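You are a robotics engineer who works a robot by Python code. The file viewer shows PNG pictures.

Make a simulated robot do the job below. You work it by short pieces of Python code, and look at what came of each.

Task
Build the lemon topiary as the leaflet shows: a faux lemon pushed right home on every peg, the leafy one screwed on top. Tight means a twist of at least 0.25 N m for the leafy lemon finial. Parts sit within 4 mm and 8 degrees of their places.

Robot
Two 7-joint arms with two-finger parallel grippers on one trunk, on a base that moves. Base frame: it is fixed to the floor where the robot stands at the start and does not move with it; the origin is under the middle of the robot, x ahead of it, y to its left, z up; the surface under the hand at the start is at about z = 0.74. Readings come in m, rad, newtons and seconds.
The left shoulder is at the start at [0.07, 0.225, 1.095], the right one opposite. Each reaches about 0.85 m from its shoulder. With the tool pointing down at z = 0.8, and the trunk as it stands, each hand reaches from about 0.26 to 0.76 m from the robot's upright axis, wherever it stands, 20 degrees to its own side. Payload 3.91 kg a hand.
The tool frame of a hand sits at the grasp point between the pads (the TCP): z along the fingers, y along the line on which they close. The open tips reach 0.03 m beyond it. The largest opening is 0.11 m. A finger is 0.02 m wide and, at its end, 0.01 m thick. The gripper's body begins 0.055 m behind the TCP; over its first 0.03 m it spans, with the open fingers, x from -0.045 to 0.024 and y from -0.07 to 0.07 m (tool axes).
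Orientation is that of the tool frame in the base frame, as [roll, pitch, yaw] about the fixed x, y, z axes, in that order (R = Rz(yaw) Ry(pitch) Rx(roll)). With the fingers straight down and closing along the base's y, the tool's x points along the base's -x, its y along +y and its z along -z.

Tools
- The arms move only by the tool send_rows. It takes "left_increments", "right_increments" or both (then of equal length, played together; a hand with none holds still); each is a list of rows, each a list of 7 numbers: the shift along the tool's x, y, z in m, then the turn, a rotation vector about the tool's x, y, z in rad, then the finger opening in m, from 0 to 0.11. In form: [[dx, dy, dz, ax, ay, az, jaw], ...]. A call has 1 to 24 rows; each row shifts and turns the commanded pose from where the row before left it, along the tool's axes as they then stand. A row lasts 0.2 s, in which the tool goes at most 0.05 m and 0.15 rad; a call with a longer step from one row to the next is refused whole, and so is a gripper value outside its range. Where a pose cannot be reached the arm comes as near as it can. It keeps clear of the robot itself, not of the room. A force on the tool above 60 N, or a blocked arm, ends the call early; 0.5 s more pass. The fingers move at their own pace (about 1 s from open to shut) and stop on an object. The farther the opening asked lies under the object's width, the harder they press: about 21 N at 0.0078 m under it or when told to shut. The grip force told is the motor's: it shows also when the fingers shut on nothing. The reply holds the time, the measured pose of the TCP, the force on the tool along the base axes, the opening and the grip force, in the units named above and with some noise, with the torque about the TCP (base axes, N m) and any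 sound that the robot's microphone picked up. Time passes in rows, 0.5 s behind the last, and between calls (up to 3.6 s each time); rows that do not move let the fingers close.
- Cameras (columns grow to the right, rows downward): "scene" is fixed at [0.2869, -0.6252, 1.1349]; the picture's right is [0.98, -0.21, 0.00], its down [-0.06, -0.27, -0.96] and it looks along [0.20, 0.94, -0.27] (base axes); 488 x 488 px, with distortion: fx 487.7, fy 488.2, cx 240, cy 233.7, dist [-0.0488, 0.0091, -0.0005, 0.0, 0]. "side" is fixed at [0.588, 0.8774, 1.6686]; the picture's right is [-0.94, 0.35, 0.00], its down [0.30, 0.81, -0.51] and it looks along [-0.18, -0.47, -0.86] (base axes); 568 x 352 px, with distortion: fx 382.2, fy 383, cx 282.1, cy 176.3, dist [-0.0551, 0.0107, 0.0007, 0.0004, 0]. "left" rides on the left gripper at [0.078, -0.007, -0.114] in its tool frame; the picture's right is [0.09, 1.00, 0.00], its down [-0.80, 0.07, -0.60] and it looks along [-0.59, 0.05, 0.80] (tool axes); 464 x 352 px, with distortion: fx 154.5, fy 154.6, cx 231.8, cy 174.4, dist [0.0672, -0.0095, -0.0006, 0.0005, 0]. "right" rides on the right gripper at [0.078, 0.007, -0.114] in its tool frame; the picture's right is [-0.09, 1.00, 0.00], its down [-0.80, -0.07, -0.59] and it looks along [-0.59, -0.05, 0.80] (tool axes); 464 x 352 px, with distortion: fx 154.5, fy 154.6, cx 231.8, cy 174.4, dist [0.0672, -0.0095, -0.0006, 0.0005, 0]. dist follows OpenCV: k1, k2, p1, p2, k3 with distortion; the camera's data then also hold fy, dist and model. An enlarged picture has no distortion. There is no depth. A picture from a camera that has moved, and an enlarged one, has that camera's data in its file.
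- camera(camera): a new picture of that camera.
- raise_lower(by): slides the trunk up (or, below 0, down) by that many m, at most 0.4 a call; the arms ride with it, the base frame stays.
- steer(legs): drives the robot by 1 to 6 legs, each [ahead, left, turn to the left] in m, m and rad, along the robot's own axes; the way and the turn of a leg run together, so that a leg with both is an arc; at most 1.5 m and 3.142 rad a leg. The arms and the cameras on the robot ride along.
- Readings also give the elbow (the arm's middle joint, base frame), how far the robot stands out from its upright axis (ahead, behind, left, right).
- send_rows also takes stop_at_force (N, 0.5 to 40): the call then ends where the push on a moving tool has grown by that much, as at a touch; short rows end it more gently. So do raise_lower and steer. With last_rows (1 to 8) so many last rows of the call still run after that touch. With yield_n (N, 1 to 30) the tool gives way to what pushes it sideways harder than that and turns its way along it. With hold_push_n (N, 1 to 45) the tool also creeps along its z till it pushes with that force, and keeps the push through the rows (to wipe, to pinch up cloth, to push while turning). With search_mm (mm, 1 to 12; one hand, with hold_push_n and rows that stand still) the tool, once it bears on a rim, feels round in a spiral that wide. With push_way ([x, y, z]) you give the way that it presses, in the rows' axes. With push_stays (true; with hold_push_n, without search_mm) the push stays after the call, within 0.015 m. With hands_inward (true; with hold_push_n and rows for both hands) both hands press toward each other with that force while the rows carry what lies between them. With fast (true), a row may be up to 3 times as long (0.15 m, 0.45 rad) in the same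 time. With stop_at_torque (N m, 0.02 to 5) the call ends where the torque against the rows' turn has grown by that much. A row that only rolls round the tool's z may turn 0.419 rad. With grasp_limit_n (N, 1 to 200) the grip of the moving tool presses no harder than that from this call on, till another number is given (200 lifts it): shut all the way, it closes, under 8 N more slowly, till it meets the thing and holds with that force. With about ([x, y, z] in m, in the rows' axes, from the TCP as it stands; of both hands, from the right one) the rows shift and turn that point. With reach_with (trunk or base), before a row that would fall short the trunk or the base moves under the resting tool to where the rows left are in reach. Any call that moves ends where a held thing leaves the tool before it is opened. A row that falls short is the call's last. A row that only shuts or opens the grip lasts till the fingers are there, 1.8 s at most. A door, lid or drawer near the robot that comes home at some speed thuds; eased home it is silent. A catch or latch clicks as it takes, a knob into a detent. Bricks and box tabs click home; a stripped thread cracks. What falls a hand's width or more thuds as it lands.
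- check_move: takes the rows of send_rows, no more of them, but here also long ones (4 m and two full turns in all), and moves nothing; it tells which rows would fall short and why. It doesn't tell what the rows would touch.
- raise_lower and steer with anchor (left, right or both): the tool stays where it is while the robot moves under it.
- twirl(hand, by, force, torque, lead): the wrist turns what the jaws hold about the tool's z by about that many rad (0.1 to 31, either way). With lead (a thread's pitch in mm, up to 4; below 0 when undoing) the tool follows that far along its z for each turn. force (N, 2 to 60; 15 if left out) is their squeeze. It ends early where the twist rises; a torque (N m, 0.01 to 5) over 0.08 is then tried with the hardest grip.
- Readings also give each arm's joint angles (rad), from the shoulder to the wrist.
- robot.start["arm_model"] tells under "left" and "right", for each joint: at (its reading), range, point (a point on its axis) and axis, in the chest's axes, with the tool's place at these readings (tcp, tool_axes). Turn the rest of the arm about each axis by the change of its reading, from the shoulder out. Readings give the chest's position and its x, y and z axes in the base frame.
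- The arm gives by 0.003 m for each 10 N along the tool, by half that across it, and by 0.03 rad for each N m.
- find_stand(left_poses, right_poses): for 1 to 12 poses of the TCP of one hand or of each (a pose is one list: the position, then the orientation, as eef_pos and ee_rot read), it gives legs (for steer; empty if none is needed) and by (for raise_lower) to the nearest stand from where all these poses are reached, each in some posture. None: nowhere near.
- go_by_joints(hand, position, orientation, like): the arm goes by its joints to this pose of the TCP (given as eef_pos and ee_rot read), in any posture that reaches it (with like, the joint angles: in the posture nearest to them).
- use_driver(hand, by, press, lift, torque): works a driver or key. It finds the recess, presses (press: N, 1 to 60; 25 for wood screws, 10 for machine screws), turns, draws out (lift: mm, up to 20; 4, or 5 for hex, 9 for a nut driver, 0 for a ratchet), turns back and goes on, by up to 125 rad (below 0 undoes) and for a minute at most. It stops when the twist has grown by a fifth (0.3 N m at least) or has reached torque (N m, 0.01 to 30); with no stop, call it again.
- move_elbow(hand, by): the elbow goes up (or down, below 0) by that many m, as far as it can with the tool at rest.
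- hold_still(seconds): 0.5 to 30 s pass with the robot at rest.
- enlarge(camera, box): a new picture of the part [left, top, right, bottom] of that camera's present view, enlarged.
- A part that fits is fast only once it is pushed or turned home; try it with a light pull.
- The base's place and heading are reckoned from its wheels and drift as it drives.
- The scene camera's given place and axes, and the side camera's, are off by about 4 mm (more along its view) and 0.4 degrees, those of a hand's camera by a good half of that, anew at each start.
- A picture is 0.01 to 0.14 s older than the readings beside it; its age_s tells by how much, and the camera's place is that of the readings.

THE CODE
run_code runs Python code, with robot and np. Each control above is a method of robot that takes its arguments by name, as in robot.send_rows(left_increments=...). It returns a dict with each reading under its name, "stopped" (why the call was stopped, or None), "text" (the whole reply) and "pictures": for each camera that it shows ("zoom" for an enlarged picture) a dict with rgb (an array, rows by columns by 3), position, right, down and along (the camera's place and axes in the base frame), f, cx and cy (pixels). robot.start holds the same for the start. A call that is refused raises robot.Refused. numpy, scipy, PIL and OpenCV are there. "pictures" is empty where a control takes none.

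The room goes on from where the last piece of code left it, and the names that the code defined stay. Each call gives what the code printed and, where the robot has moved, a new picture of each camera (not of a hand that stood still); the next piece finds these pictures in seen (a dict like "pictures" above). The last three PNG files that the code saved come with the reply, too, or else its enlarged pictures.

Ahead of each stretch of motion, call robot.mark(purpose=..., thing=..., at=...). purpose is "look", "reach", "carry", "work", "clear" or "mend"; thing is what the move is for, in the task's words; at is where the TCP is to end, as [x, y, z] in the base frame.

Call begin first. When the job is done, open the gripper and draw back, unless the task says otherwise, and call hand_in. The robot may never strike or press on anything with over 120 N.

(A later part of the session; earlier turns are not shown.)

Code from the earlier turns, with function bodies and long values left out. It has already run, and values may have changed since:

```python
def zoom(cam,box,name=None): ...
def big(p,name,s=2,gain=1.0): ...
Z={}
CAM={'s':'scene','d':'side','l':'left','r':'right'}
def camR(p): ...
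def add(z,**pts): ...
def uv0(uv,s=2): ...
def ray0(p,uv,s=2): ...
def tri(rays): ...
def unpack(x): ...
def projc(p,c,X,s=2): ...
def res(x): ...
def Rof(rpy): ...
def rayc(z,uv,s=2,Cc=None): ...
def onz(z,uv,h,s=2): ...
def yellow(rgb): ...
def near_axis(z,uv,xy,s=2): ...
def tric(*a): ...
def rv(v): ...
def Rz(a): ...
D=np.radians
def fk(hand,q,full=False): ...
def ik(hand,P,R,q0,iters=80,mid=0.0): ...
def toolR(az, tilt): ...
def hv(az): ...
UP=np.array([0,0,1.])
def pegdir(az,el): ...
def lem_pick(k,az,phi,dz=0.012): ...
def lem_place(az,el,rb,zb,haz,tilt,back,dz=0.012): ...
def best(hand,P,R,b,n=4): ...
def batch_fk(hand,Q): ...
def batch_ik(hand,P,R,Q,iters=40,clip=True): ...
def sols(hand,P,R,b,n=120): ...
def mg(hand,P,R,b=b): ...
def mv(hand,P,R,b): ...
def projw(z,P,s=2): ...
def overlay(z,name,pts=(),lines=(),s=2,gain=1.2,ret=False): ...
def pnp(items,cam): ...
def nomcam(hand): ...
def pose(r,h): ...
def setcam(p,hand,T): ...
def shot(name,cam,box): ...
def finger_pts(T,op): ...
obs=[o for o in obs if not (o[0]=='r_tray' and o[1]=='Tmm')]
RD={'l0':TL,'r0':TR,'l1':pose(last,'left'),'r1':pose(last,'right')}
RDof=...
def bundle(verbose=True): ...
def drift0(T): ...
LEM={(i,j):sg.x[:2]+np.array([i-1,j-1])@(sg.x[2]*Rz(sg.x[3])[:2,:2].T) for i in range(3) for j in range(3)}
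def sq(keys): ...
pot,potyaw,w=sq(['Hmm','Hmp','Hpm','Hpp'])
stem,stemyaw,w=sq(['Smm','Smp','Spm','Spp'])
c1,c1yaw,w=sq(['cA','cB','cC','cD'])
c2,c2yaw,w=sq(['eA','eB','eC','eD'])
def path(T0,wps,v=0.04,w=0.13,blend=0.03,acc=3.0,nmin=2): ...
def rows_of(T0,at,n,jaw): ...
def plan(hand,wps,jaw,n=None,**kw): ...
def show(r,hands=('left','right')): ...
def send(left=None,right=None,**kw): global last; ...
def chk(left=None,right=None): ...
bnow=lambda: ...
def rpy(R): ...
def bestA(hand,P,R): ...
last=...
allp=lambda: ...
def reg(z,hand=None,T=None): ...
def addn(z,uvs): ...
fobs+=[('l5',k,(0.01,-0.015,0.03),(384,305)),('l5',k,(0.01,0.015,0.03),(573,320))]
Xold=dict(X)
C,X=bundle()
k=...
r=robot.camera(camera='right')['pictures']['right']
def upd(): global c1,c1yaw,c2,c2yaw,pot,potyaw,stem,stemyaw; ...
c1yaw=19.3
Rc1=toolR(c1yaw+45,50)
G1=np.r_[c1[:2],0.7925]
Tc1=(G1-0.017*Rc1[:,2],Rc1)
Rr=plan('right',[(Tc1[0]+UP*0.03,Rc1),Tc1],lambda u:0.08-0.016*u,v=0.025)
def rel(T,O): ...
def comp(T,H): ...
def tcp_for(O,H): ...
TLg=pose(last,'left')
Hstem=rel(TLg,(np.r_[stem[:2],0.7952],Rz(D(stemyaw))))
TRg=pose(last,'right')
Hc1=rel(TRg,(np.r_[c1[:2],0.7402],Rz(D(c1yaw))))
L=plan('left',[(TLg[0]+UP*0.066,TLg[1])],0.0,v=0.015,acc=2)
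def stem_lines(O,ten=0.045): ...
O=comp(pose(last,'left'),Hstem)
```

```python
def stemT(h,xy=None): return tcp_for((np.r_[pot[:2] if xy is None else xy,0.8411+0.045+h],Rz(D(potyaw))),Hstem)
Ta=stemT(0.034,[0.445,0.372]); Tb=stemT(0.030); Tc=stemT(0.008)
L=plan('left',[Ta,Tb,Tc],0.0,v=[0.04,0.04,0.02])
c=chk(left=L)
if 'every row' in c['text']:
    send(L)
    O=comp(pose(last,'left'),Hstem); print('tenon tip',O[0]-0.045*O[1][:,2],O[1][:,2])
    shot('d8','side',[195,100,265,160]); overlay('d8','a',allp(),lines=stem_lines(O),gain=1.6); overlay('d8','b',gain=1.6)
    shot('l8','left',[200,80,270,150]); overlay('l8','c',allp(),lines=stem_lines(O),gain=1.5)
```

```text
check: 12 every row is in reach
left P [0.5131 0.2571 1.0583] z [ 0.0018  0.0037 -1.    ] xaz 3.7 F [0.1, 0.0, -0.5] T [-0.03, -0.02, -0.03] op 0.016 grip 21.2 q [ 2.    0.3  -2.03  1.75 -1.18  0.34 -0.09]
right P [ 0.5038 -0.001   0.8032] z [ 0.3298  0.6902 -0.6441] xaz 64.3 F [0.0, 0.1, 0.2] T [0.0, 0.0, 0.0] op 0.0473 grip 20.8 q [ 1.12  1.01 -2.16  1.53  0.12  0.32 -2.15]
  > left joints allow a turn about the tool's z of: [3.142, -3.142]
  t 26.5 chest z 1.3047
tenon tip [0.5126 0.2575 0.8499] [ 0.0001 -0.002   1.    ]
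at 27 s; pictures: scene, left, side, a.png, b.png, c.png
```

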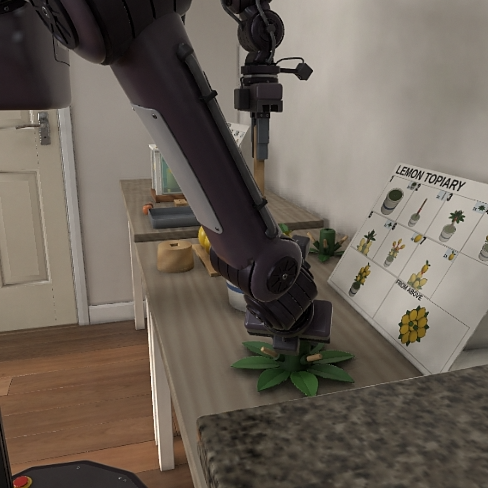

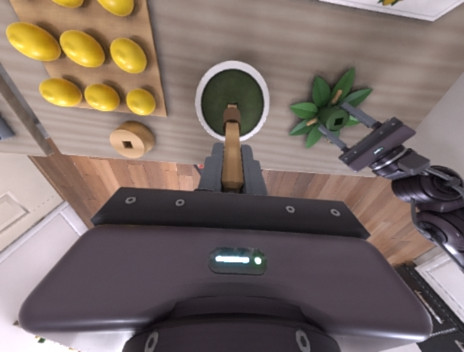

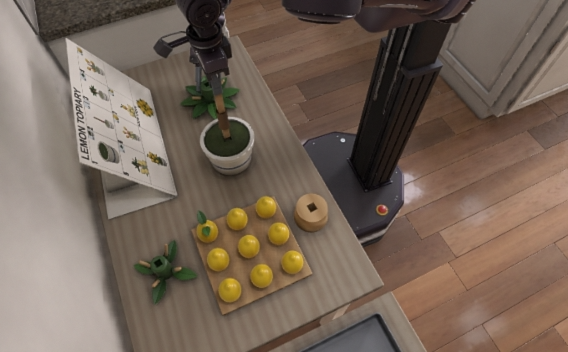

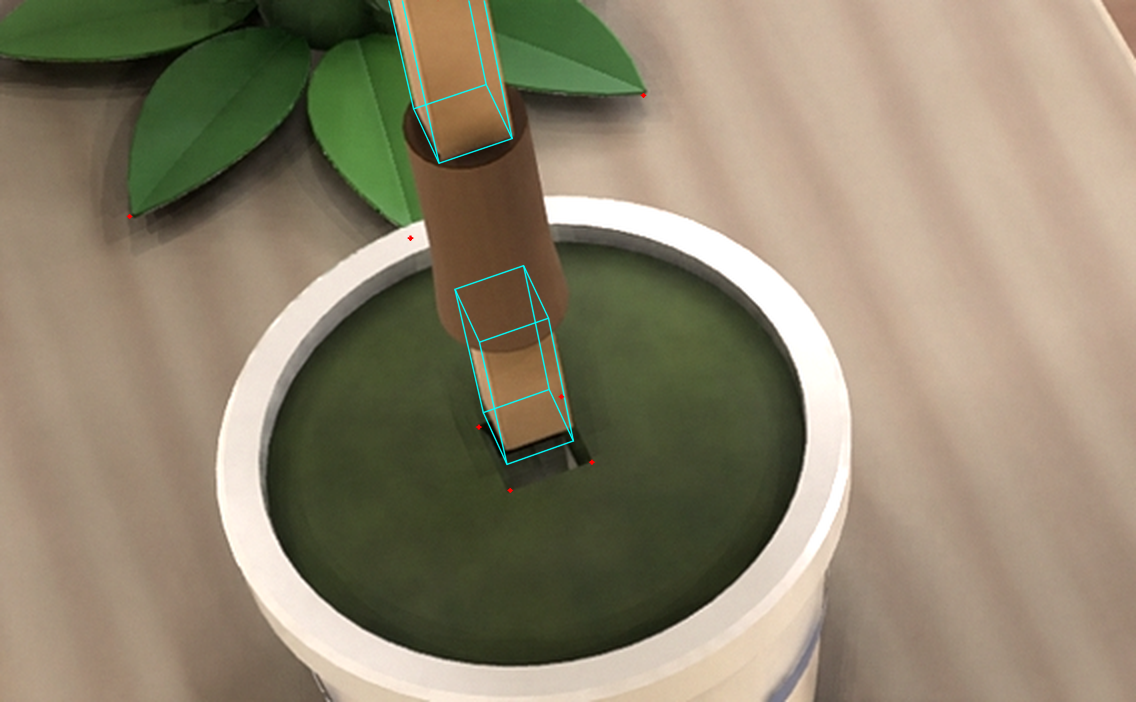

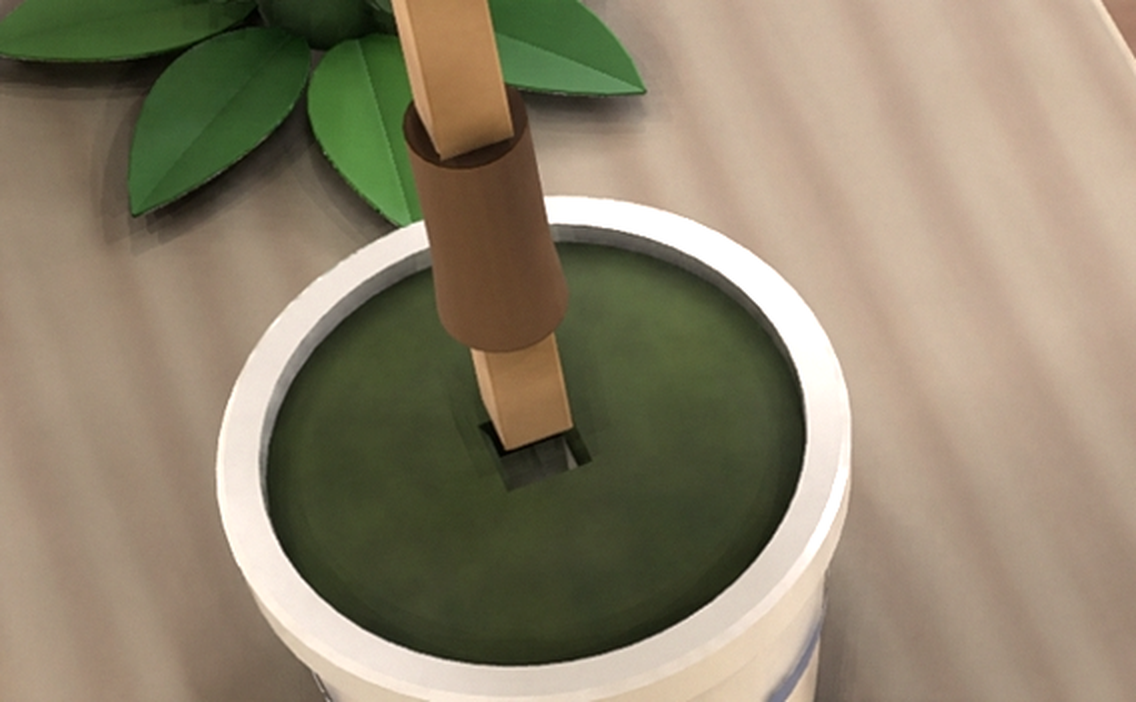

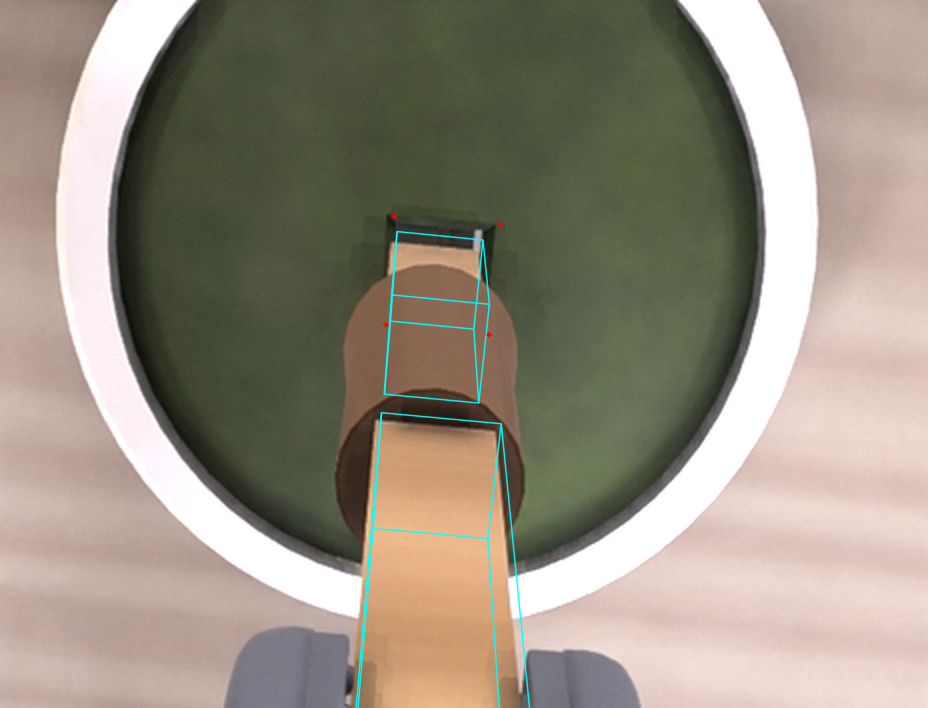

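```python
xy=pot[:2]+np.array([0.0006,0.0])
L=plan('left',[stemT(0.002,xy),stemT(-0.047,xy)],0.0,v=0.006,acc=1,blend=0)
robot.mark(purpose='work',thing='stem',at=[0.512,0.256,1.004])
send(L,stop_at_force=12)
O=comp(pose(last,'left'),Hstem); print('bark end',O[0],O[1][:,2])
shot('d9','side',[195,100,265,160]); overlay('d9','a',allp(),lines=stem_lines(O),gain=1.6); overlay('d9','b',gain=1.6)
```

```text
left P [0.5115 0.2561 1.0041] z [ 0.0068  0.0031 -1.    ] xaz 4.4 F [0.4, -0.1, 4.5] T [0.02, 0.11, -0.01] op 0.016 grip 21.4 q [ 1.89  0.28 -2.09  1.72 -1.1   0.24 -0.08]
right P [ 0.5036 -0.0009  0.8033] z [ 0.3298  0.6902 -0.6441] xaz 64.3 F [0.9, 0.2, 0.6] T [-0.04, 0.0, 0.02] op 0.0473 grip 20.8 q [ 1.12  1.01 -2.16  1.53  0.13  0.32 -2.15]
  > left joints allow a turn about the tool's z of: [3.142, -3.142]
  t 29.2 chest z 1.3038
bark end [0.5119 0.2563 0.8407] [-0.0049 -0.0014  1.    ]
at 29 s; pictures: scene, left, side, a.png, b.png
```

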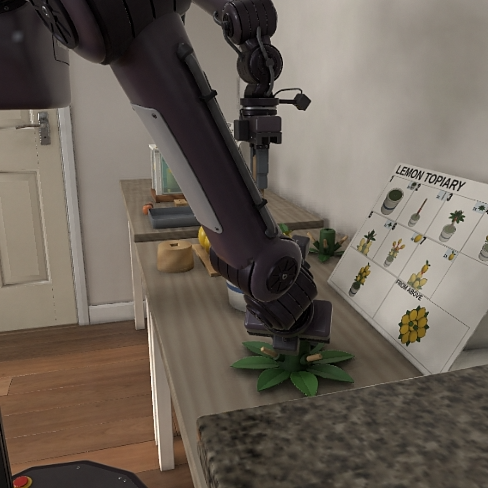

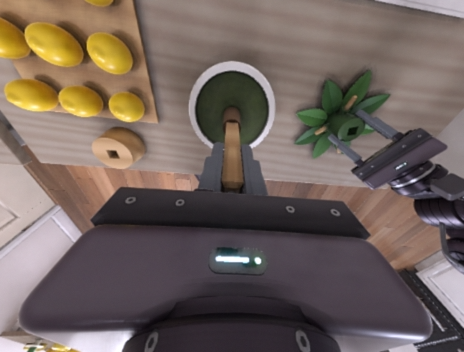

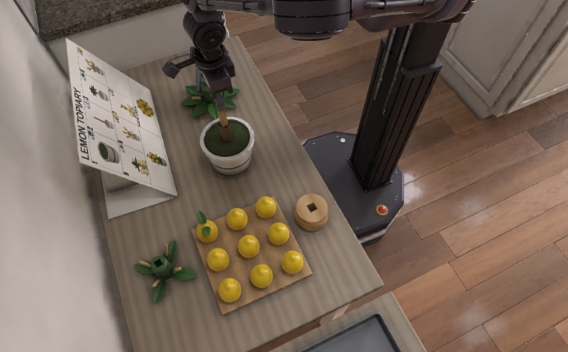

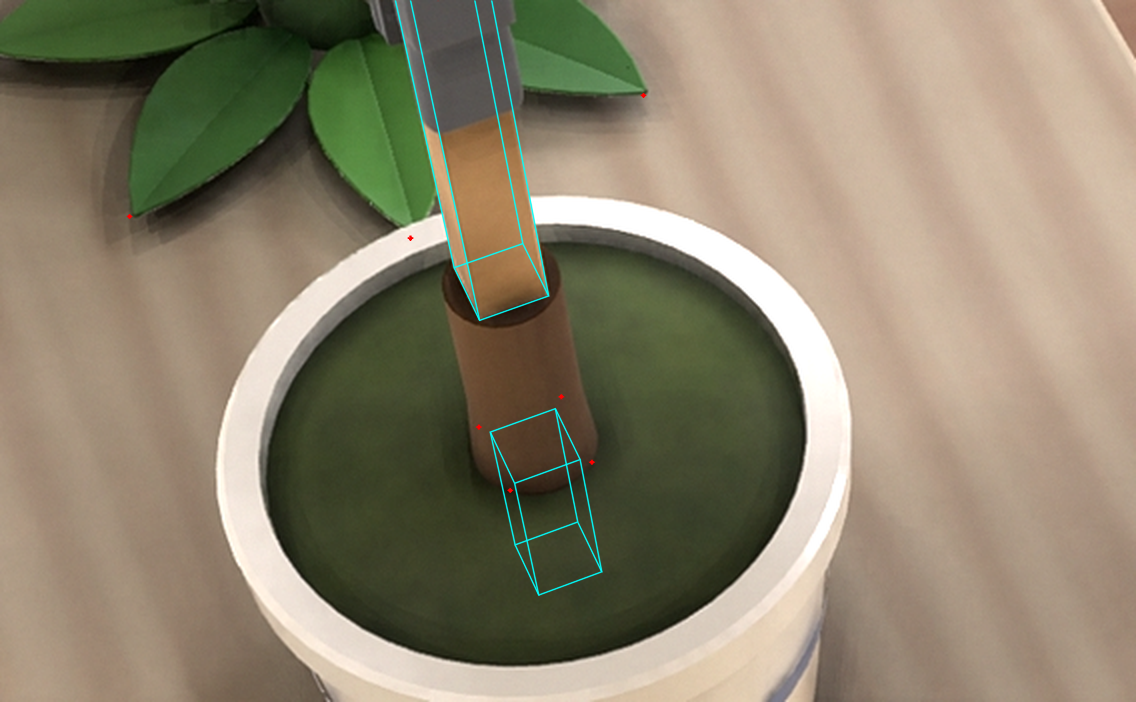

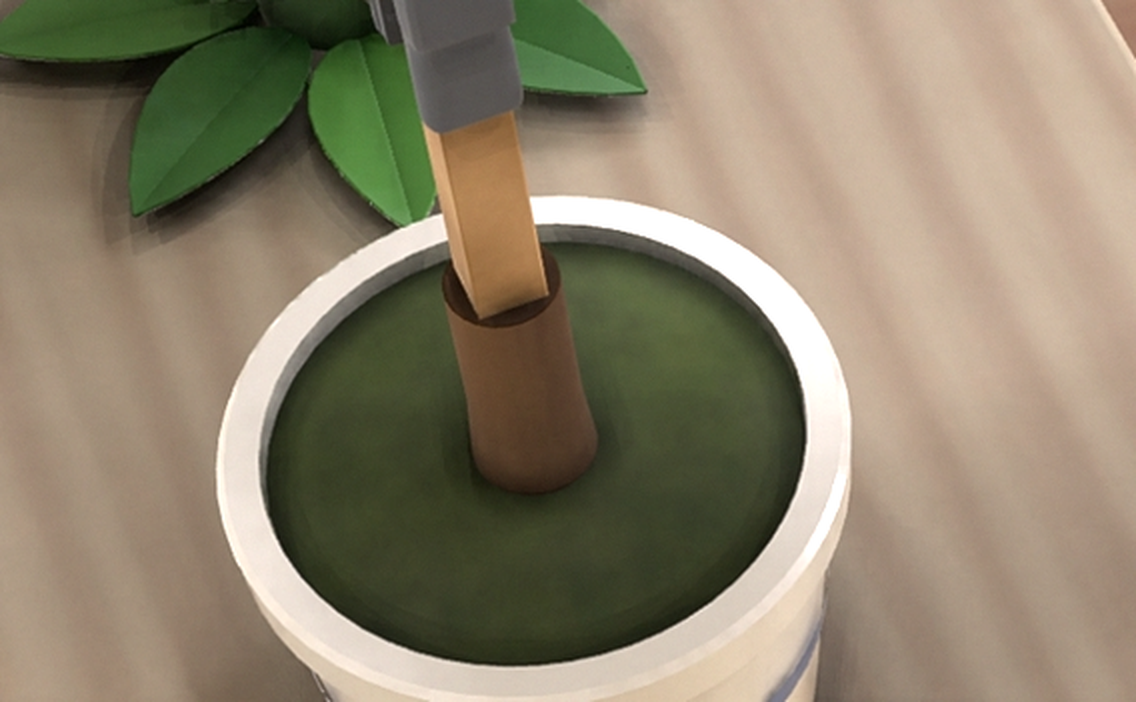

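```python
still=lambda n,j=0.0:[[0,0,0,0,0,0,j]]*n
send(still(6),hold_push_n=20)
O=comp(pose(last,'left'),Hstem); print('bark end',O[0],O[1][:,2])
shot('d9','side',[195,100,265,160]); overlay('d9','a',allp(),lines=stem_lines(O),gain=1.6)
```

```text
left P [0.5124 0.2553 1.0027] z [ 0.0118  0.0025 -0.9999] xaz 4.3 F [-0.4, 0.8, 18.2] T [0.08, 0.06, -0.04] op 0.0159 grip 20.9 q [ 1.89  0.27 -2.09  1.71 -1.1   0.23 -0.08]
right P [ 0.5027 -0.0004  0.8028] z [ 0.3298  0.6902 -0.6441] xaz 64.3 F [-0.3, 0.5, -0.2] T [0.03, 0.04, 0.0] op 0.0473 grip 20.8 q [ 1.12  1.01 -2.16  1.52  0.13  0.32 -2.15]
  > left joints allow a turn about the tool's z of: [3.142, -3.142]
  t 30.6 chest z 1.3054
bark end [0.5136 0.2554 0.8393] [-0.01   -0.0007  1.    ]
at 31 s; pictures: scene, side, a.png
```

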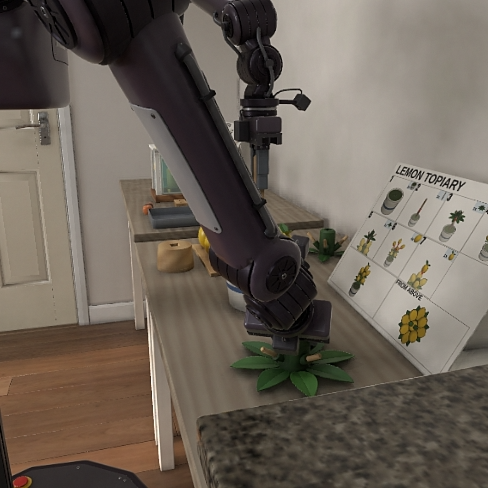

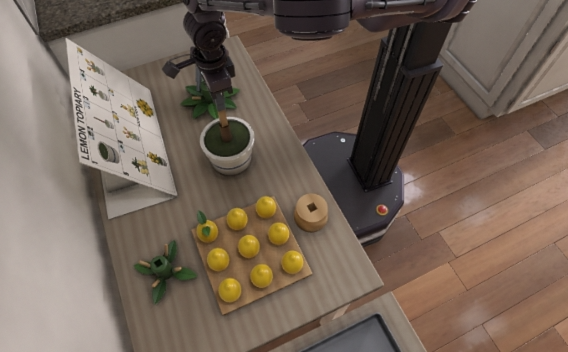

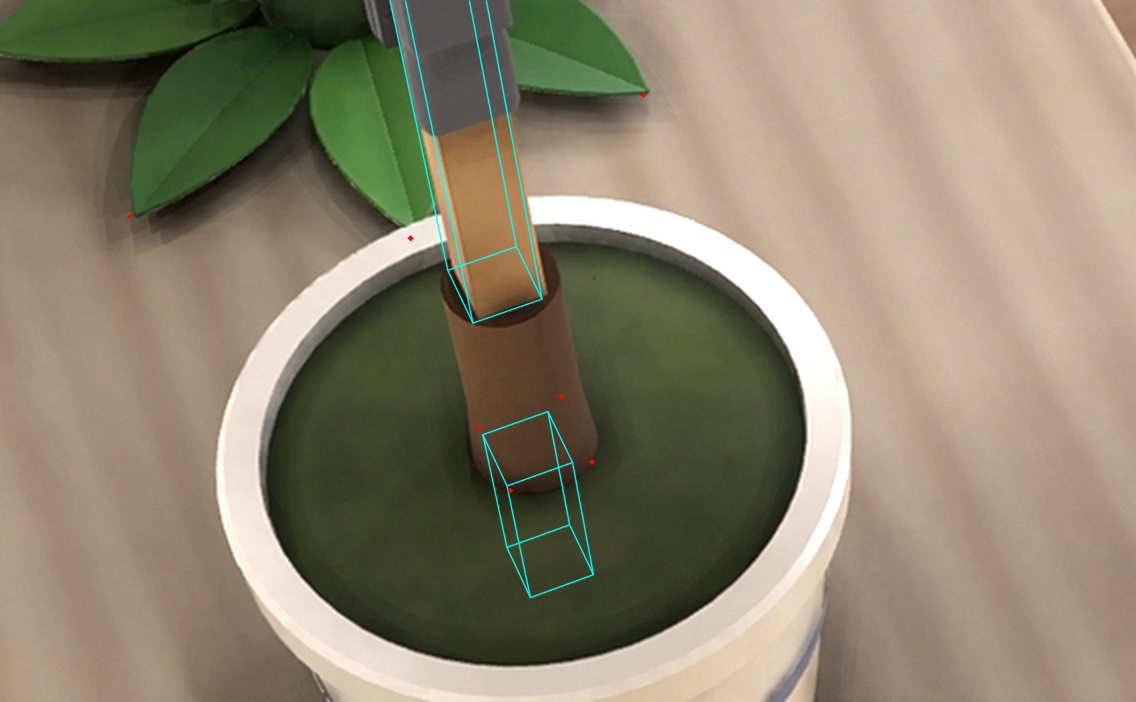

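```python
send([[0,0,-0.0012,0,0,0,0]]*3+still(2),stop_at_force=5)
print(last['text'])
O=comp(pose(last,'left'),Hstem); print('bark end',O[0],O[1][:,2])
shot('d9','side',[195,100,265,160]); overlay('d9','a',allp(),lines=stem_lines(O),gain=1.6)
```

```text
STOPPED: stopped in row 2 (left hand): the force on the tool changed by as much as was asked; the commanded pose now lies on the row's line, as far along as the tool got
left P [0.5129 0.2557 1.0028] z [ 0.011   0.0002 -0.9999] xaz 4.4 F [0.1, 1.0, -0.3] T [-0.04, -0.08, 0.03] op 0.0159 grip 20.7 q [ 1.89  0.28 -2.09  1.72 -1.1   0.23 -0.08]
right P [ 0.5042 -0.0006  0.802 ] z [ 0.328   0.6911 -0.6441] xaz 64.3 F [-0.2, -0.7, -0.4] T [-0.01, -0.01, 0.01] op 0.0473 grip 20.6 q [ 1.12  1.01 -2.16  1.53  0.12  0.32 -2.15]
  > left joints allow a turn about the tool's z of: [3.142, -3.142]
  > stopped in row 2 (left hand): the force on the tool changed by as much as was asked; the commanded pose now lies on the row's line, as far along as the tool got
  t 31.6 chest z 1.3034
clock: 31.6
left_eef_pos: [0.5129, 0.2557, 1.0028]
left_ee_rot: [3.141, -0.011, 0.076]
left_wrist_force: [0.1, 1.0, -0.3]
left_wrist_torque: [-0.04, -0.08, 0.03]
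left_opening: 0.0159
left_finger_force: 20.7
left_joint angles: [1.89, 0.278, -2.086, 1.717, -1.105, 0.229, -0.08]
left_elbow: [0.3997, 0.498, 1.3832]
right_eef_pos: [0.5042, -0.0006, 0.802]
right_ee_rot: [-3.138, -0.871, 1.123]
right_wrist_force: [-0.2, -0.7, -0.4]
right_wrist_torque: [-0.01, -0.01, 0.01]
right_opening: 0.0473
right_finger_force: 20.6
right_joint angles: [1.124, 1.011, -2.162, 1.529, 0.124, 0.318, -2.154]
right_elbow: [0.2711, -0.2619, 1.2195]
left joints allow a turn about the tool's z of: [3.142, -3.142]
trunk travel left (down, up): [-0.799, 0.141]
robot x, y, heading: [0.0509, 0.2068, -0.001]
stands out: [0.566, 0.265, 0.358, 0.546]
chest position: [0.0538, 0.2063, 1.3034]
chest axes: [[1.0, 0.004, -0.0043], [-0.004, 1.0, 0.0013], [0.0043, -0.0013, 1.0]]
stopped in row 2 (left hand): the force on the tool changed by as much as was asked; the commanded pose now lies on the row's line, as far along as the tool got
bark end [0.514  0.2554 0.8394] [-0.0091  0.0015  1.    ]
at 32 s; pictures: scene, side, a.png
```

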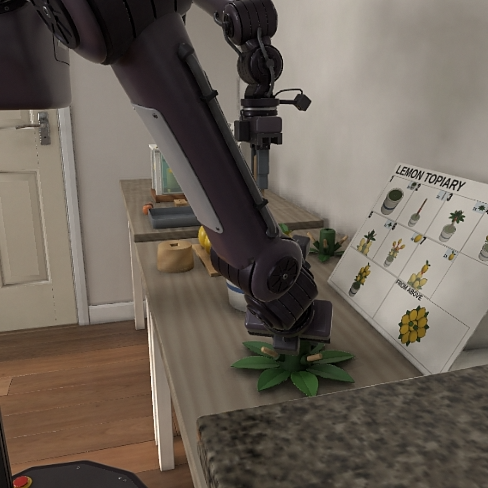

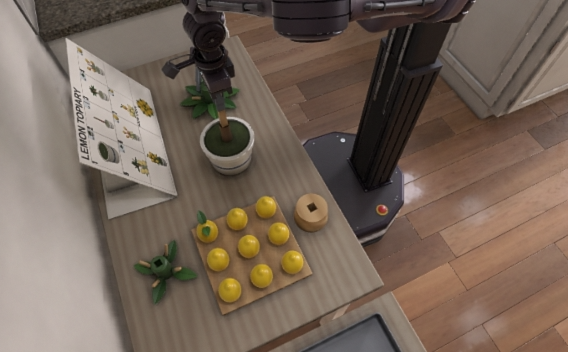

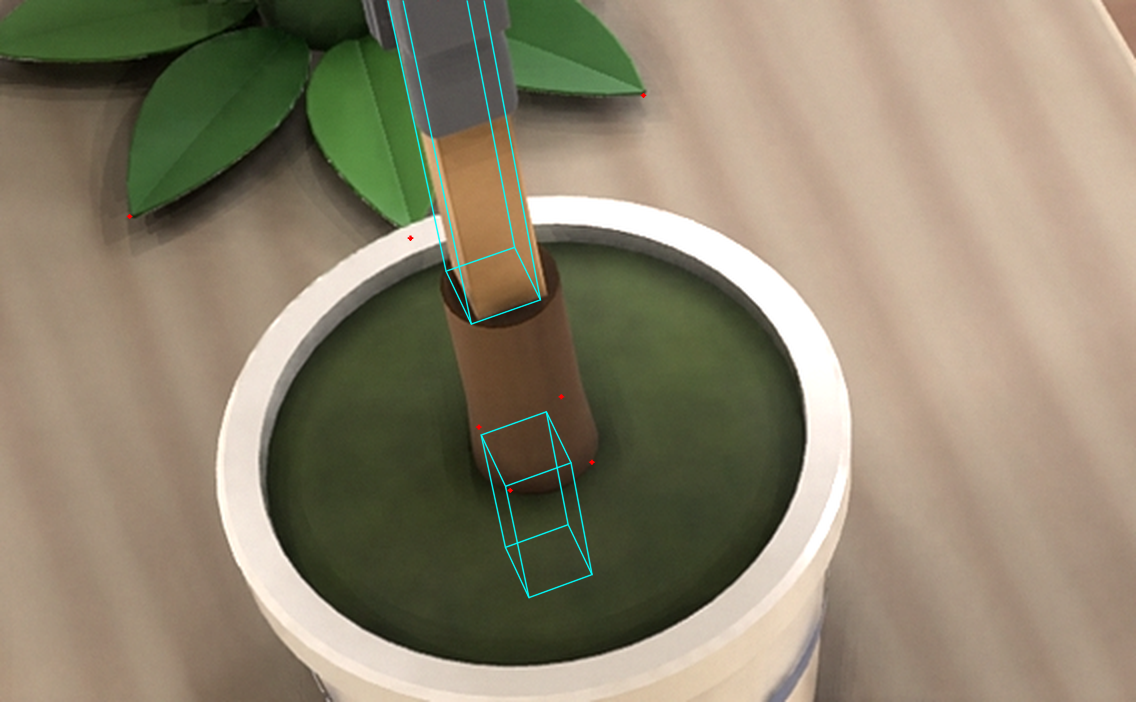

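```python
send([[0,0,-0.001,0,0,0,0]]*2+still(3))
O=comp(pose(last,'left'),Hstem); print('bark end',O[0],O[1][:,2])
shot('d9','side',[195,100,265,160]); overlay('d9','a',allp(),lines=stem_lines(O),gain=1.6)
```

```text
left P [0.5128 0.2565 1.0048] z [ 0.012   0.0003 -0.9999] xaz 4.2 F [0.8, -0.1, -2.2] T [-0.11, -0.24, 0.01] op 0.0159 grip 20.5 q [ 1.89  0.28 -2.08  1.73 -1.11  0.23 -0.08]
right P [ 0.504  -0.0006  0.802 ] z [ 0.3298  0.6902 -0.6441] xaz 64.3 F [-0.2, 0.2, -0.9] T [-0.05, 0.01, 0.0] op 0.0473 grip 20.7 q [ 1.12  1.01 -2.16  1.53  0.13  0.32 -2.15]
  > left joints allow a turn about the tool's z of: [3.142, -3.142]
  t 32.6 chest z 1.3036
bark end [0.514  0.2562 0.8414] [-0.0101  0.0014  0.9999]
at 33 s; pictures: scene, side, a.png
```

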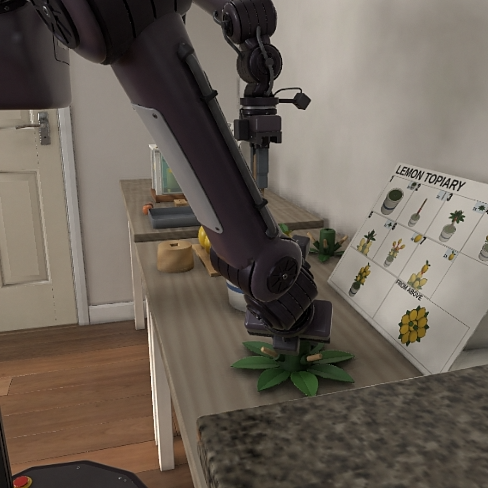

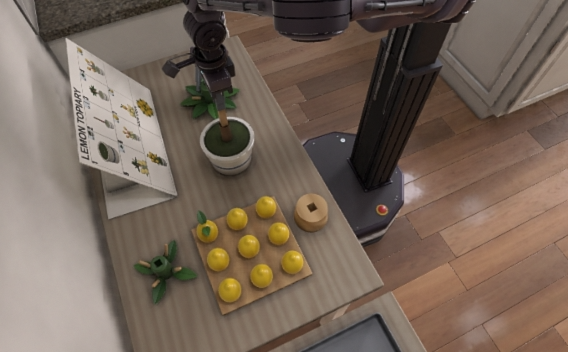

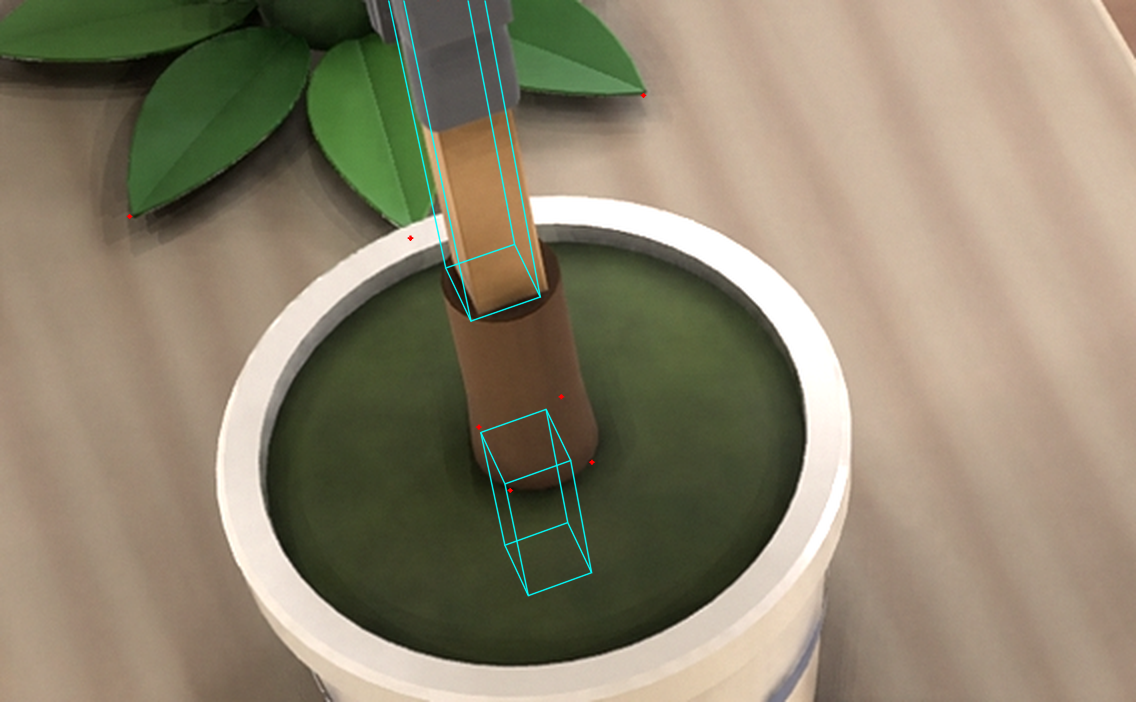

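```python
ref=Z['d9']['rgb'].copy()
T0=pose(last,'left'); Tt=(np.array([0.5122,0.2561,T0[0][2]-0.002]),toolR(4.1,0.1))
L=plan('left',[Tt],0.0,n=3)
send(L+still(5),hold_push_n=30)
O=comp(pose(last,'left'),Hstem); print('bark end',O[0],O[1][:,2])
Os=(np.r_[pot[:2],0.8411],Rz(D(potyaw)))
shot('d9','side',[195,100,265,160]); overlay('d9','a',allp(),lines=stem_lines(Os),gain=1.6)
```

```text
left P [0.5138 0.2558 0.9925] z [-0.0048 -0.003  -1.    ] xaz 4.2 F [-1.3, 2.8, 28.2] T [0.03, 0.15, 0.0] op 0.016 grip 21.4 q [ 1.86  0.26 -2.1   1.68 -1.1   0.23 -0.1 ]
right P [0.5018 0.0016 0.8029] z [ 0.3315  0.6887 -0.6448] xaz 64.3 F [0.0, 0.1, -0.2] T [-0.02, -0.02, 0.0] op 0.0473 grip 21.2 q [ 1.12  1.   -2.16  1.52  0.13  0.32 -2.15]
  > left joints allow a turn about the tool's z of: [3.142, -3.142]
  t 34.4 chest z 1.3047
bark end [0.5123 0.255  0.8291] [0.0067 0.0047 1.    ]
at 34 s; pictures: scene, left, side, a.png
```

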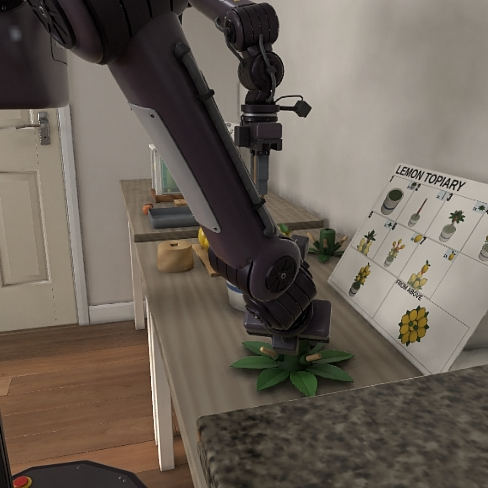

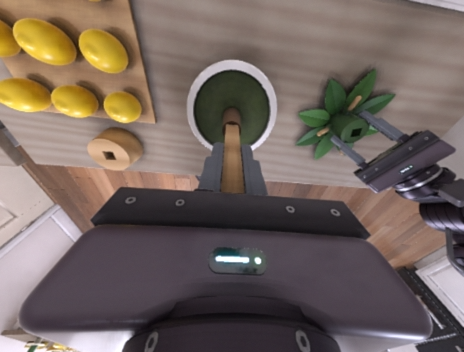

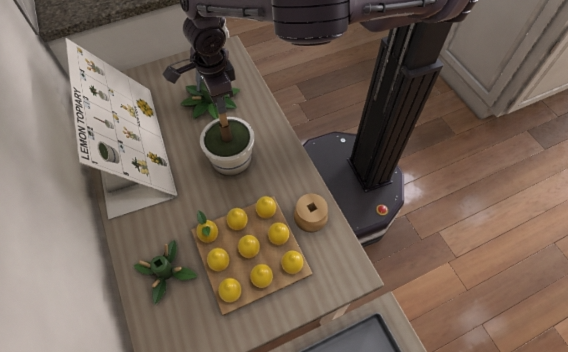

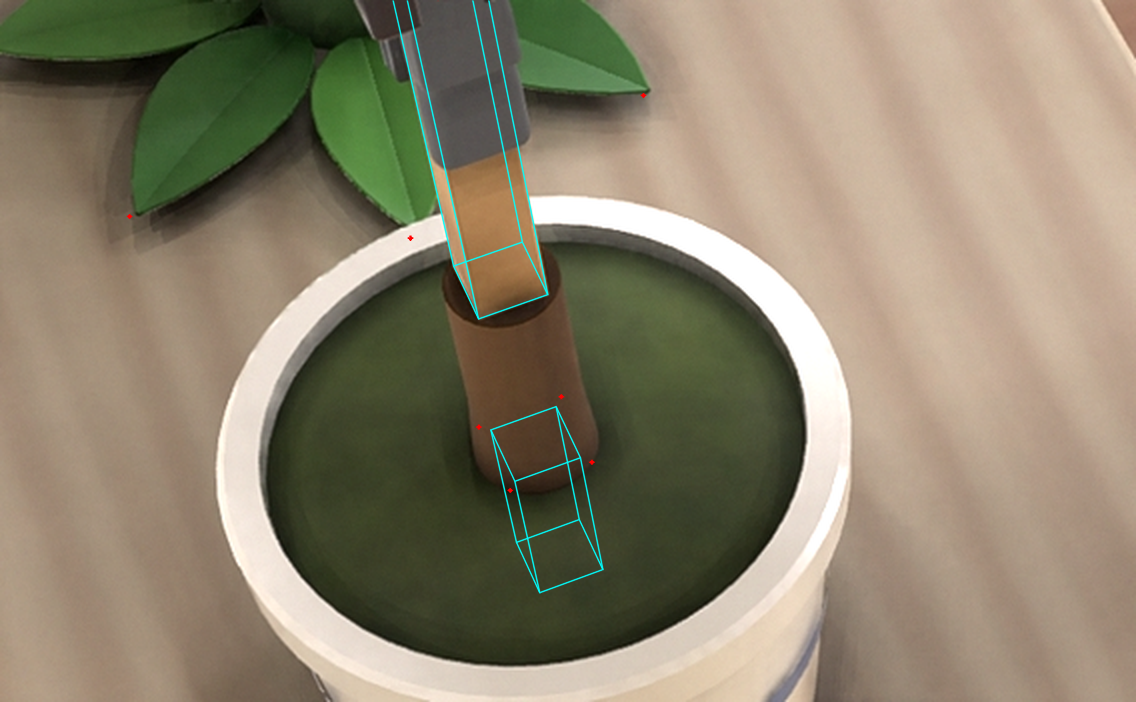

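```python
def boxpts(x0,x1,y0,y1,z0,z1,st=0.005):
    g=[np.linspace(a,b,max(2,int(abs(b-a)/st)+1)) for a,b in((x0,x1),(y0,y1),(z0,z1))]
    P=np.stack(np.meshgrid(*g,indexing='ij'),-1); m=np.zeros(P.shape[:3],bool); m[[0,-1]]=1;m[:,[0,-1]]=1;m[:,:,[0,-1]]=1
    return P[m]
def revolve(prof,st=0.004):
    prof=np.array(prof); d=np.r_[0,np.cumsum(np.linalg.norm(np.diff(prof,axis=0),axis=1))]; out=[]
    for s in np.linspace(0,d[-1],int(d[-1]/st)+2):
        r=np.interp(s,d,prof[:,0]); z=np.interp(s,d,prof[:,1]); a=np.linspace(0,2*np.pi,max(1,int(2*np.pi*r/st)),endpoint=False)
        out.append(np.c_[r*np.cos(a),r*np.sin(a),z+0*a])
    return np.vstack(out)
BODY=np.vstack([boxpts(-.024,.024,-.066,.066,-.108,-.055),boxpts(-.045,-.024,-.026,.026,-.098,-.058),boxpts(.071,.108,-.023,.023,-.149,-.111),boxpts(.03,.075,-.008,.008,-.136,-.124),revolve([(.036,-.108),(.036,-.15),(.05,-.16),(.05,-.23),(0,-.24)],0.008)])
def fingers(op):
    h=op/2; return np.vstack([boxpts(-.01,.01,s*h,s*(h+.01),0,.03,.003) for s in(-1,1)]+[boxpts(-.01,.01,s*h,s*(h+.017),-.044,0,.004) for s in(-1,1)]+[boxpts(-.013,.013,s*h,s*(h+.018),-.055,-.044,.004) for s in(-1,1)])
def handpts(T,op): return T[0]+np.vstack([BODY,fingers(op)])@T[1].T
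LPROF=[(0,0),(.008,0),(.0150,.0065),(.0212,.0155),(.0243,.025),(.0251,.033),(.0243,.041),(.0205,.052),(.0135,.0615),(.007,.0668),(.005,.071),(0,.073)]
LPTS=revolve(LPROF)
def frame(z):
    z=z/np.linalg.norm(z); x=np.cross([0,1,0.01],z); x/=np.linalg.norm(x); return np.array([x,np.cross(z,x),z]).T
def place(pts,O): return O[0]+pts@O[1].T
def collar_pts(rh,h,rb,zb,el,az0,nl,rl,laz):
    out=[revolve([(0,0),(rh,0),(rh,h),(0,h)])]
    for k in range(4):
        d=pegdir(az0+90*k,el); b=hv(az0+90*k)*rb+UP*zb
        out.append(place(revolve([(.008,-.015),(.008,0),(.004,0),(.004,.029),(0,.029)],.003),(b,frame(d))))
    for k in range(nl):
        a=laz+360/nl*k
        for s in np.linspace(0,1,20):
            for t in np.linspace(-1,1,7): out.append([hv(a)*(rh+(rl-rh)*s)+hv(a+90)*t*0.017*np.sin(np.pi*s)+UP*(0.005+0.003*abs(t))])
    return np.vstack(out)
C1PTS=collar_pts(.024,.065,.0348,.0287,35,0,8,.099,22.5); C2PTS=collar_pts(.02,.067,.032,.031,50,45,4,.083,45)
POTPTS=revolve([(.058,.74),(.068,.825),(.072,.826),(.073,.846),(.063,.846),(.063,.841),(0,.841)])
STEMPTS=np.vstack([revolve([(.0145,0),(.0128,.02),(.0128,.06),(0,.06)]),boxpts(-.008,.008,-.008,.008,.06,.193,.004),revolve([(.003,.193),(.003,.2055)])])
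from scipy.spatial import cKDTree
def leaflet_pts():
    a=np.array([0.688,0.320,0.741]);b=np.array([0.686,-0.102,0.741]);c=np.array([0.839,0.324,1.003])
    return np.array([a+(b-a)*s+(c-a)*t for s in np.linspace(0,1,60) for t in np.linspace(0,1,45)])
W={'pot':POTPTS+np.r_[pot[:2],0],'stem':place(STEMPTS,Os),'stand':revolve([(.045,.74),(.041,.795),(0,.795)])+np.r_[stem[:2],0],'c2':place(C2PTS,(np.r_[c2[:2],0.74],Rz(D(c2yaw)))),'leaflet':leaflet_pts(),
   'table':boxpts(.3,.88,-.17,.74,.7399,.74,.01),'board':place(boxpts(-.118,.118,-.118,.118,.748,.7486,.006),(np.array([0.549,0.5443,0]),Rz(D(3.8))))}
for k in LEM: LEM[k]=LEM[k]+np.array([0.0001,0.0012]); W['A%d%d'%k]=LPTS+np.r_[LEM[k],0.7486]
W['fleaves']=place(boxpts(-.012,.012,-.038,.038,.818,.838),(np.r_[LEM[(2,0)],0],Rz(D(3.8))))
def poses_of(T0,rows):
    P,R=T0; out=[]
    for r in rows: P=P+R@np.array(r[:3]); R=R@rv(r[3:6]); out.append((P,R,r[6]))
    return out
def clear(hand,rows,held=None,skip=(),other=None,op=None,T0=None,thr=0.03,first=0):
    T0=T0 or pose(last,hand); ps=poses_of(T0,rows); trees={k:cKDTree(v) for k,v in W.items() if k not in skip}; bestd={}
    oh='right' if hand=='left' else 'left'
    for i,(P,R,j) in enumerate(ps):
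        if i<first: continue
        pts=handpts((P,R),op if op is not None else j); grp={'':pts}
        if held is not None: grp['held-']=place(held[0],comp((P,R),held[1]))
        tt=dict(trees); tt['other']=cKDTree(other(i) if other else handpts(pose(last,oh),last[oh+'_opening']))
        for g,pp in grp.items():
            for k,t in tt.items():
                d=t.query(pp,distance_upper_bound=0.1)[0].min()
                if d<bestd.get(g+k,(9,))[0]: bestd[g+k]=(round(float(d),4),i)
    print(hand,'clearance',{k:v for k,v in sorted(bestd.items(),key=lambda a:a[1]) if v[0]<thr})
def lemT(k,az,phi,dz=0.016):
    R=toolR(az,phi); return np.r_[LEM[k],0.7486+0.033]-dz*R[:,2],R
TA=lemT((0,0),3.8,42); T0=pose(last,'left')
La=[[0,0,-0.003,0,0,0,0.045],[0,0,-0.004,0,0,0,0.045]]; T1=poses_of(T0,La)[-1][:2]
at,m=path(T1,[(T1[0]+UP*0.085,T1[1]),(np.array([0.49,0.37,1.07]),toolR(3.8,10)),(TA[0]+UP*0.075,TA[1])],v=[0.035,0.045,0.045])
def c1T(h,H=None): return tcp_for((np.r_[pot[:2],1.0466+h],Rz(D(potyaw))),H or Hc1)
TR0=pose(last,'right'); Te=c1T(0.004)
atr,mr=path(TR0,[(TR0[0]+UP*0.06,TR0[1]),(np.array([0.50,0.06,1.02]),toolR(58,50)),(Te[0]+np.array([0,-0.11,0.024]),Te[1]),(Te[0]+UP*0.02,Te[1]),Te],v=[0.035,0.045,0.045,0.04,0.02])
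n=max(m+2,mr); L=La+rows_of(T1,at,m,0.066)+still(n-m-2,0.066); Rr=rows_of(TR0,atr,n,0.0)
print(m,mr)
pr=poses_of(TR0,Rr)
clear('left',L,other=lambda i:np.vstack([handpts(pr[i][:2],0.047),place(C1PTS,comp(pr[i][:2],Hc1))]),thr=0.1,first=2)
clear('right',Rr,held=(C1PTS,Hc1),op=0.047,other=lambda i:np.zeros((1,3)))
chk(L,Rr)
```

```text
13 16
left clearance {'stem': (0.0027, 6), 'A00': (0.0349, 15), 'A01': (0.0379, 14), 'A10': (0.0721, 15), 'A11': (0.0737, 14), 'stand': (0.0788, 15), 'pot': (0.0813, 12), 'other': (0.0887, 11), 'board': (0.091, 15), 'table': (0.0995, 14)}
right clearance {'held-stem': (0.0041, 15), 'held-table': (0.0058, 0)}
check: 16 every row is in reach
at 34 s; pictures: scene, side
```

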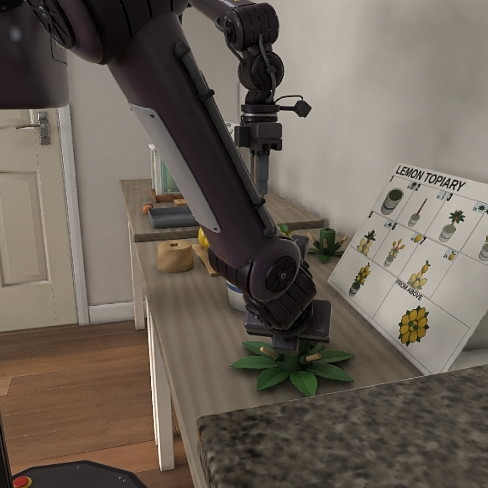

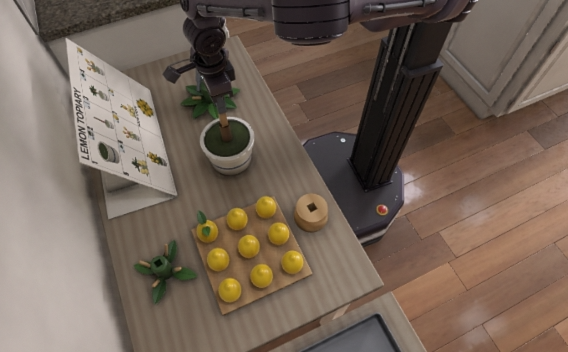

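```python
robot.mark(purpose='clear',thing='stem',at=[0.51,0.256,1.10])
send(still(1,0.045))
T1=pose(last,'left'); TR0=pose(last,'right')
at,m=path(T1,[(T1[0]+UP*0.115,T1[1]),(np.array([0.48,0.37,1.09]),toolR(3.8,10)),(TA[0]+UP*0.075,TA[1])],v=[0.035,0.045,0.045])
atr,mr=path(TR0,[(TR0[0]+UP*0.06,TR0[1]),(np.array([0.50,0.06,1.02]),toolR(58,50)),(Te[0]+np.array([0,-0.11,0.028]),Te[1]),(Te[0]+UP*0.024,Te[1]),(Te[0]+UP*0.003,Te[1])],v=[0.035,0.04,0.04,0.035,0.015])
n=max(m,mr); L=rows_of(T1,at,m,0.066)+still(n-m,0.066); Rr=rows_of(TR0,atr,n,0.0)
pr=poses_of(TR0,Rr)
clear('left',L,other=lambda i:np.vstack([handpts(pr[i][:2],0.047),place(C1PTS,comp(pr[i][:2],Hc1))]),thr=0.1,first=1)
clear('right',Rr,held=(C1PTS,Hc1),op=0.047,other=lambda i:np.zeros((1,3)))
c=chk(L,Rr)
if 'every row' in c['text']:
    robot.mark(purpose='carry',thing='big leaf collar (right hand); left hand goes toward the first lemon',at=[float(a) for a in c1T(-0.145)[0]])
    send(L,Rr)
```

```text
left P [0.5133 0.2552 0.9916] z [-0.011  -0.0002 -0.9999] xaz 4.3 F [-0.5, 0.7, 0.4] T [0.02, -0.02, -0.01] op 0.0446 grip 0.0 q [ 1.86  0.27 -2.09  1.69 -1.1   0.24 -0.1 ]
right P [ 0.5042 -0.0002  0.803 ] z [ 0.3285  0.6923 -0.6425] xaz 64.3 F [-0.4, 0.2, -0.7] T [-0.01, 0.01, 0.04] op 0.0473 grip 20.7 q [ 1.12  1.01 -2.16  1.53  0.13  0.32 -2.15]
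  > left joints allow a turn about the tool's z of: [3.142, -3.142]
  t 36.4 chest z 1.3039
left clearance {'stem': (0.0212, 1), 'A00': (0.0349, 17), 'A01': (0.0379, 14), 'A10': (0.0721, 17), 'A11': (0.0737, 14), 'stand': (0.0788, 17), 'pot': (0.0829, 12), 'board': (0.091, 17), 'other': (0.092, 17), 'table': (0.0995, 14)}
right clearance {'held-table': (0.0059, 0), 'held-stem': (0.0071, 17)}
check: 18 every row is in reach
left P [0.4629 0.4589 0.8566] z [ 0.6715  0.0418 -0.7398] xaz 3.6 F [-0.4, 0.3, 0.6] T [0.01, 0.0, 0.02] op 0.0656 grip 0.0 q [ 1.22  1.12 -2.31  2.07  0.31 -0.92 -1.47]
right P [0.5018 0.2488 1.1156] z [ 0.5054  0.5743 -0.644 ] xaz 49.2 F [0.4, 0.4, -1.4] T [-0.01, 0.03, 0.01] op 0.0473 grip 20.9 q [ 1.76  0.69 -1.81  2.22 -0.66 -0.47 -1.07]
  > left joints allow a turn about the tool's z of: [1.745, -4.887]
  > right joints allow a turn about the tool's z of: [4.363, -2.269]
  t 41.1 chest z 1.3027
at 41 s; pictures: scene, right, left, side
```

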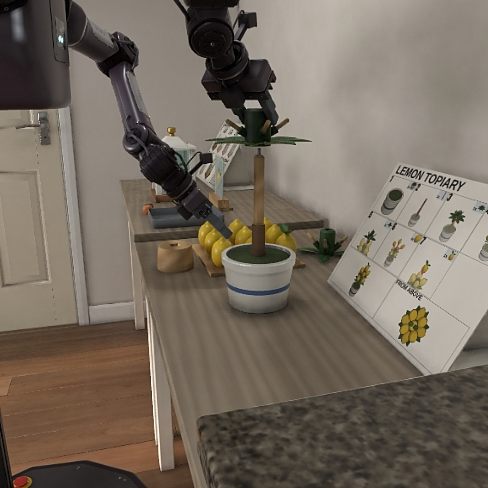

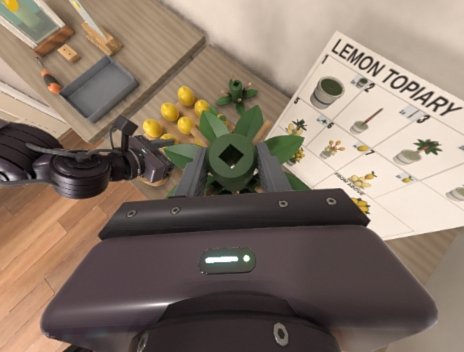

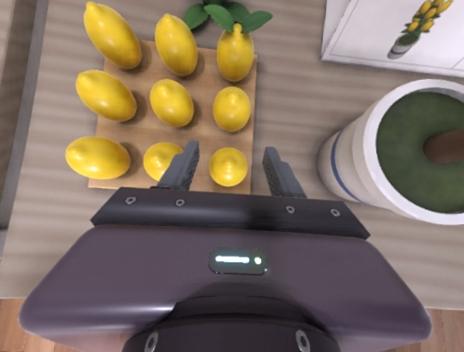

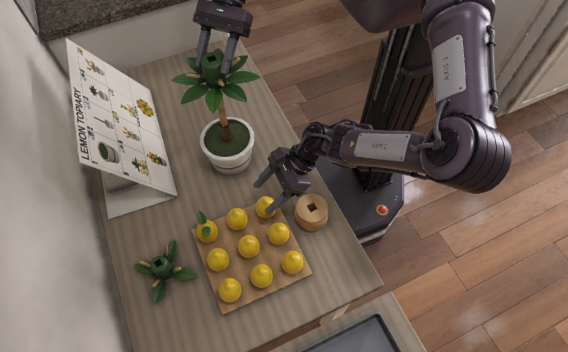

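```python
print({k:v for k,v in c.items() if k!='pictures'})
C1M={'h%d'%k:np.r_[(hv(45+90*k)*0.0082*2**.5)[:2],0.065] for k in range(4)}
C1M.update({'l%d'%k:hv(22.3+45*k)*0.099+UP*0.0070 for k in range(8)}); C1M.update({'p%d'%k:hv(90*k)*0.0587+UP*0.0447 for k in range(4)})
def circ(O,r,z,n=48): return [O[0]+O[1]@np.array([r*np.cos(a),r*np.sin(a),z]) for a in np.linspace(0,2*np.pi,n+1)]
Oc=comp(pose(last,'right'),Hc1); print(Oc[0],Oc[1][:,2],np.degrees(np.arctan2(Oc[1][1,0],Oc[1][0,0])))
mp=[Oc[0]+Oc[1]@v for v in C1M.values()]; tipw=Os[0]+UP*0.2055
shot('s10','scene',[200,85,318,203]); overlay('s10','a',mp+[tipw],lines=stem_lines(Os)+[circ(Oc,.024,0)],gain=1.7)
shot('d10','side',[155,42,275,116]); overlay('d10','b',mp+[tipw],lines=stem_lines(Os),gain=1.6)
shot('r10','right',[150,90,315,200]); overlay('r10','c',mp+[tipw],gain=1.5)
```

```text
{'stopped': None, 'text': 'every row is in reach', 'every row is in reach': ''}
[0.5108 0.2573 1.0532] [-0.0023  0.0033  1.    ] 3.9110246959513817
at 41 s; pictures: a.png, b.png, c.png
```

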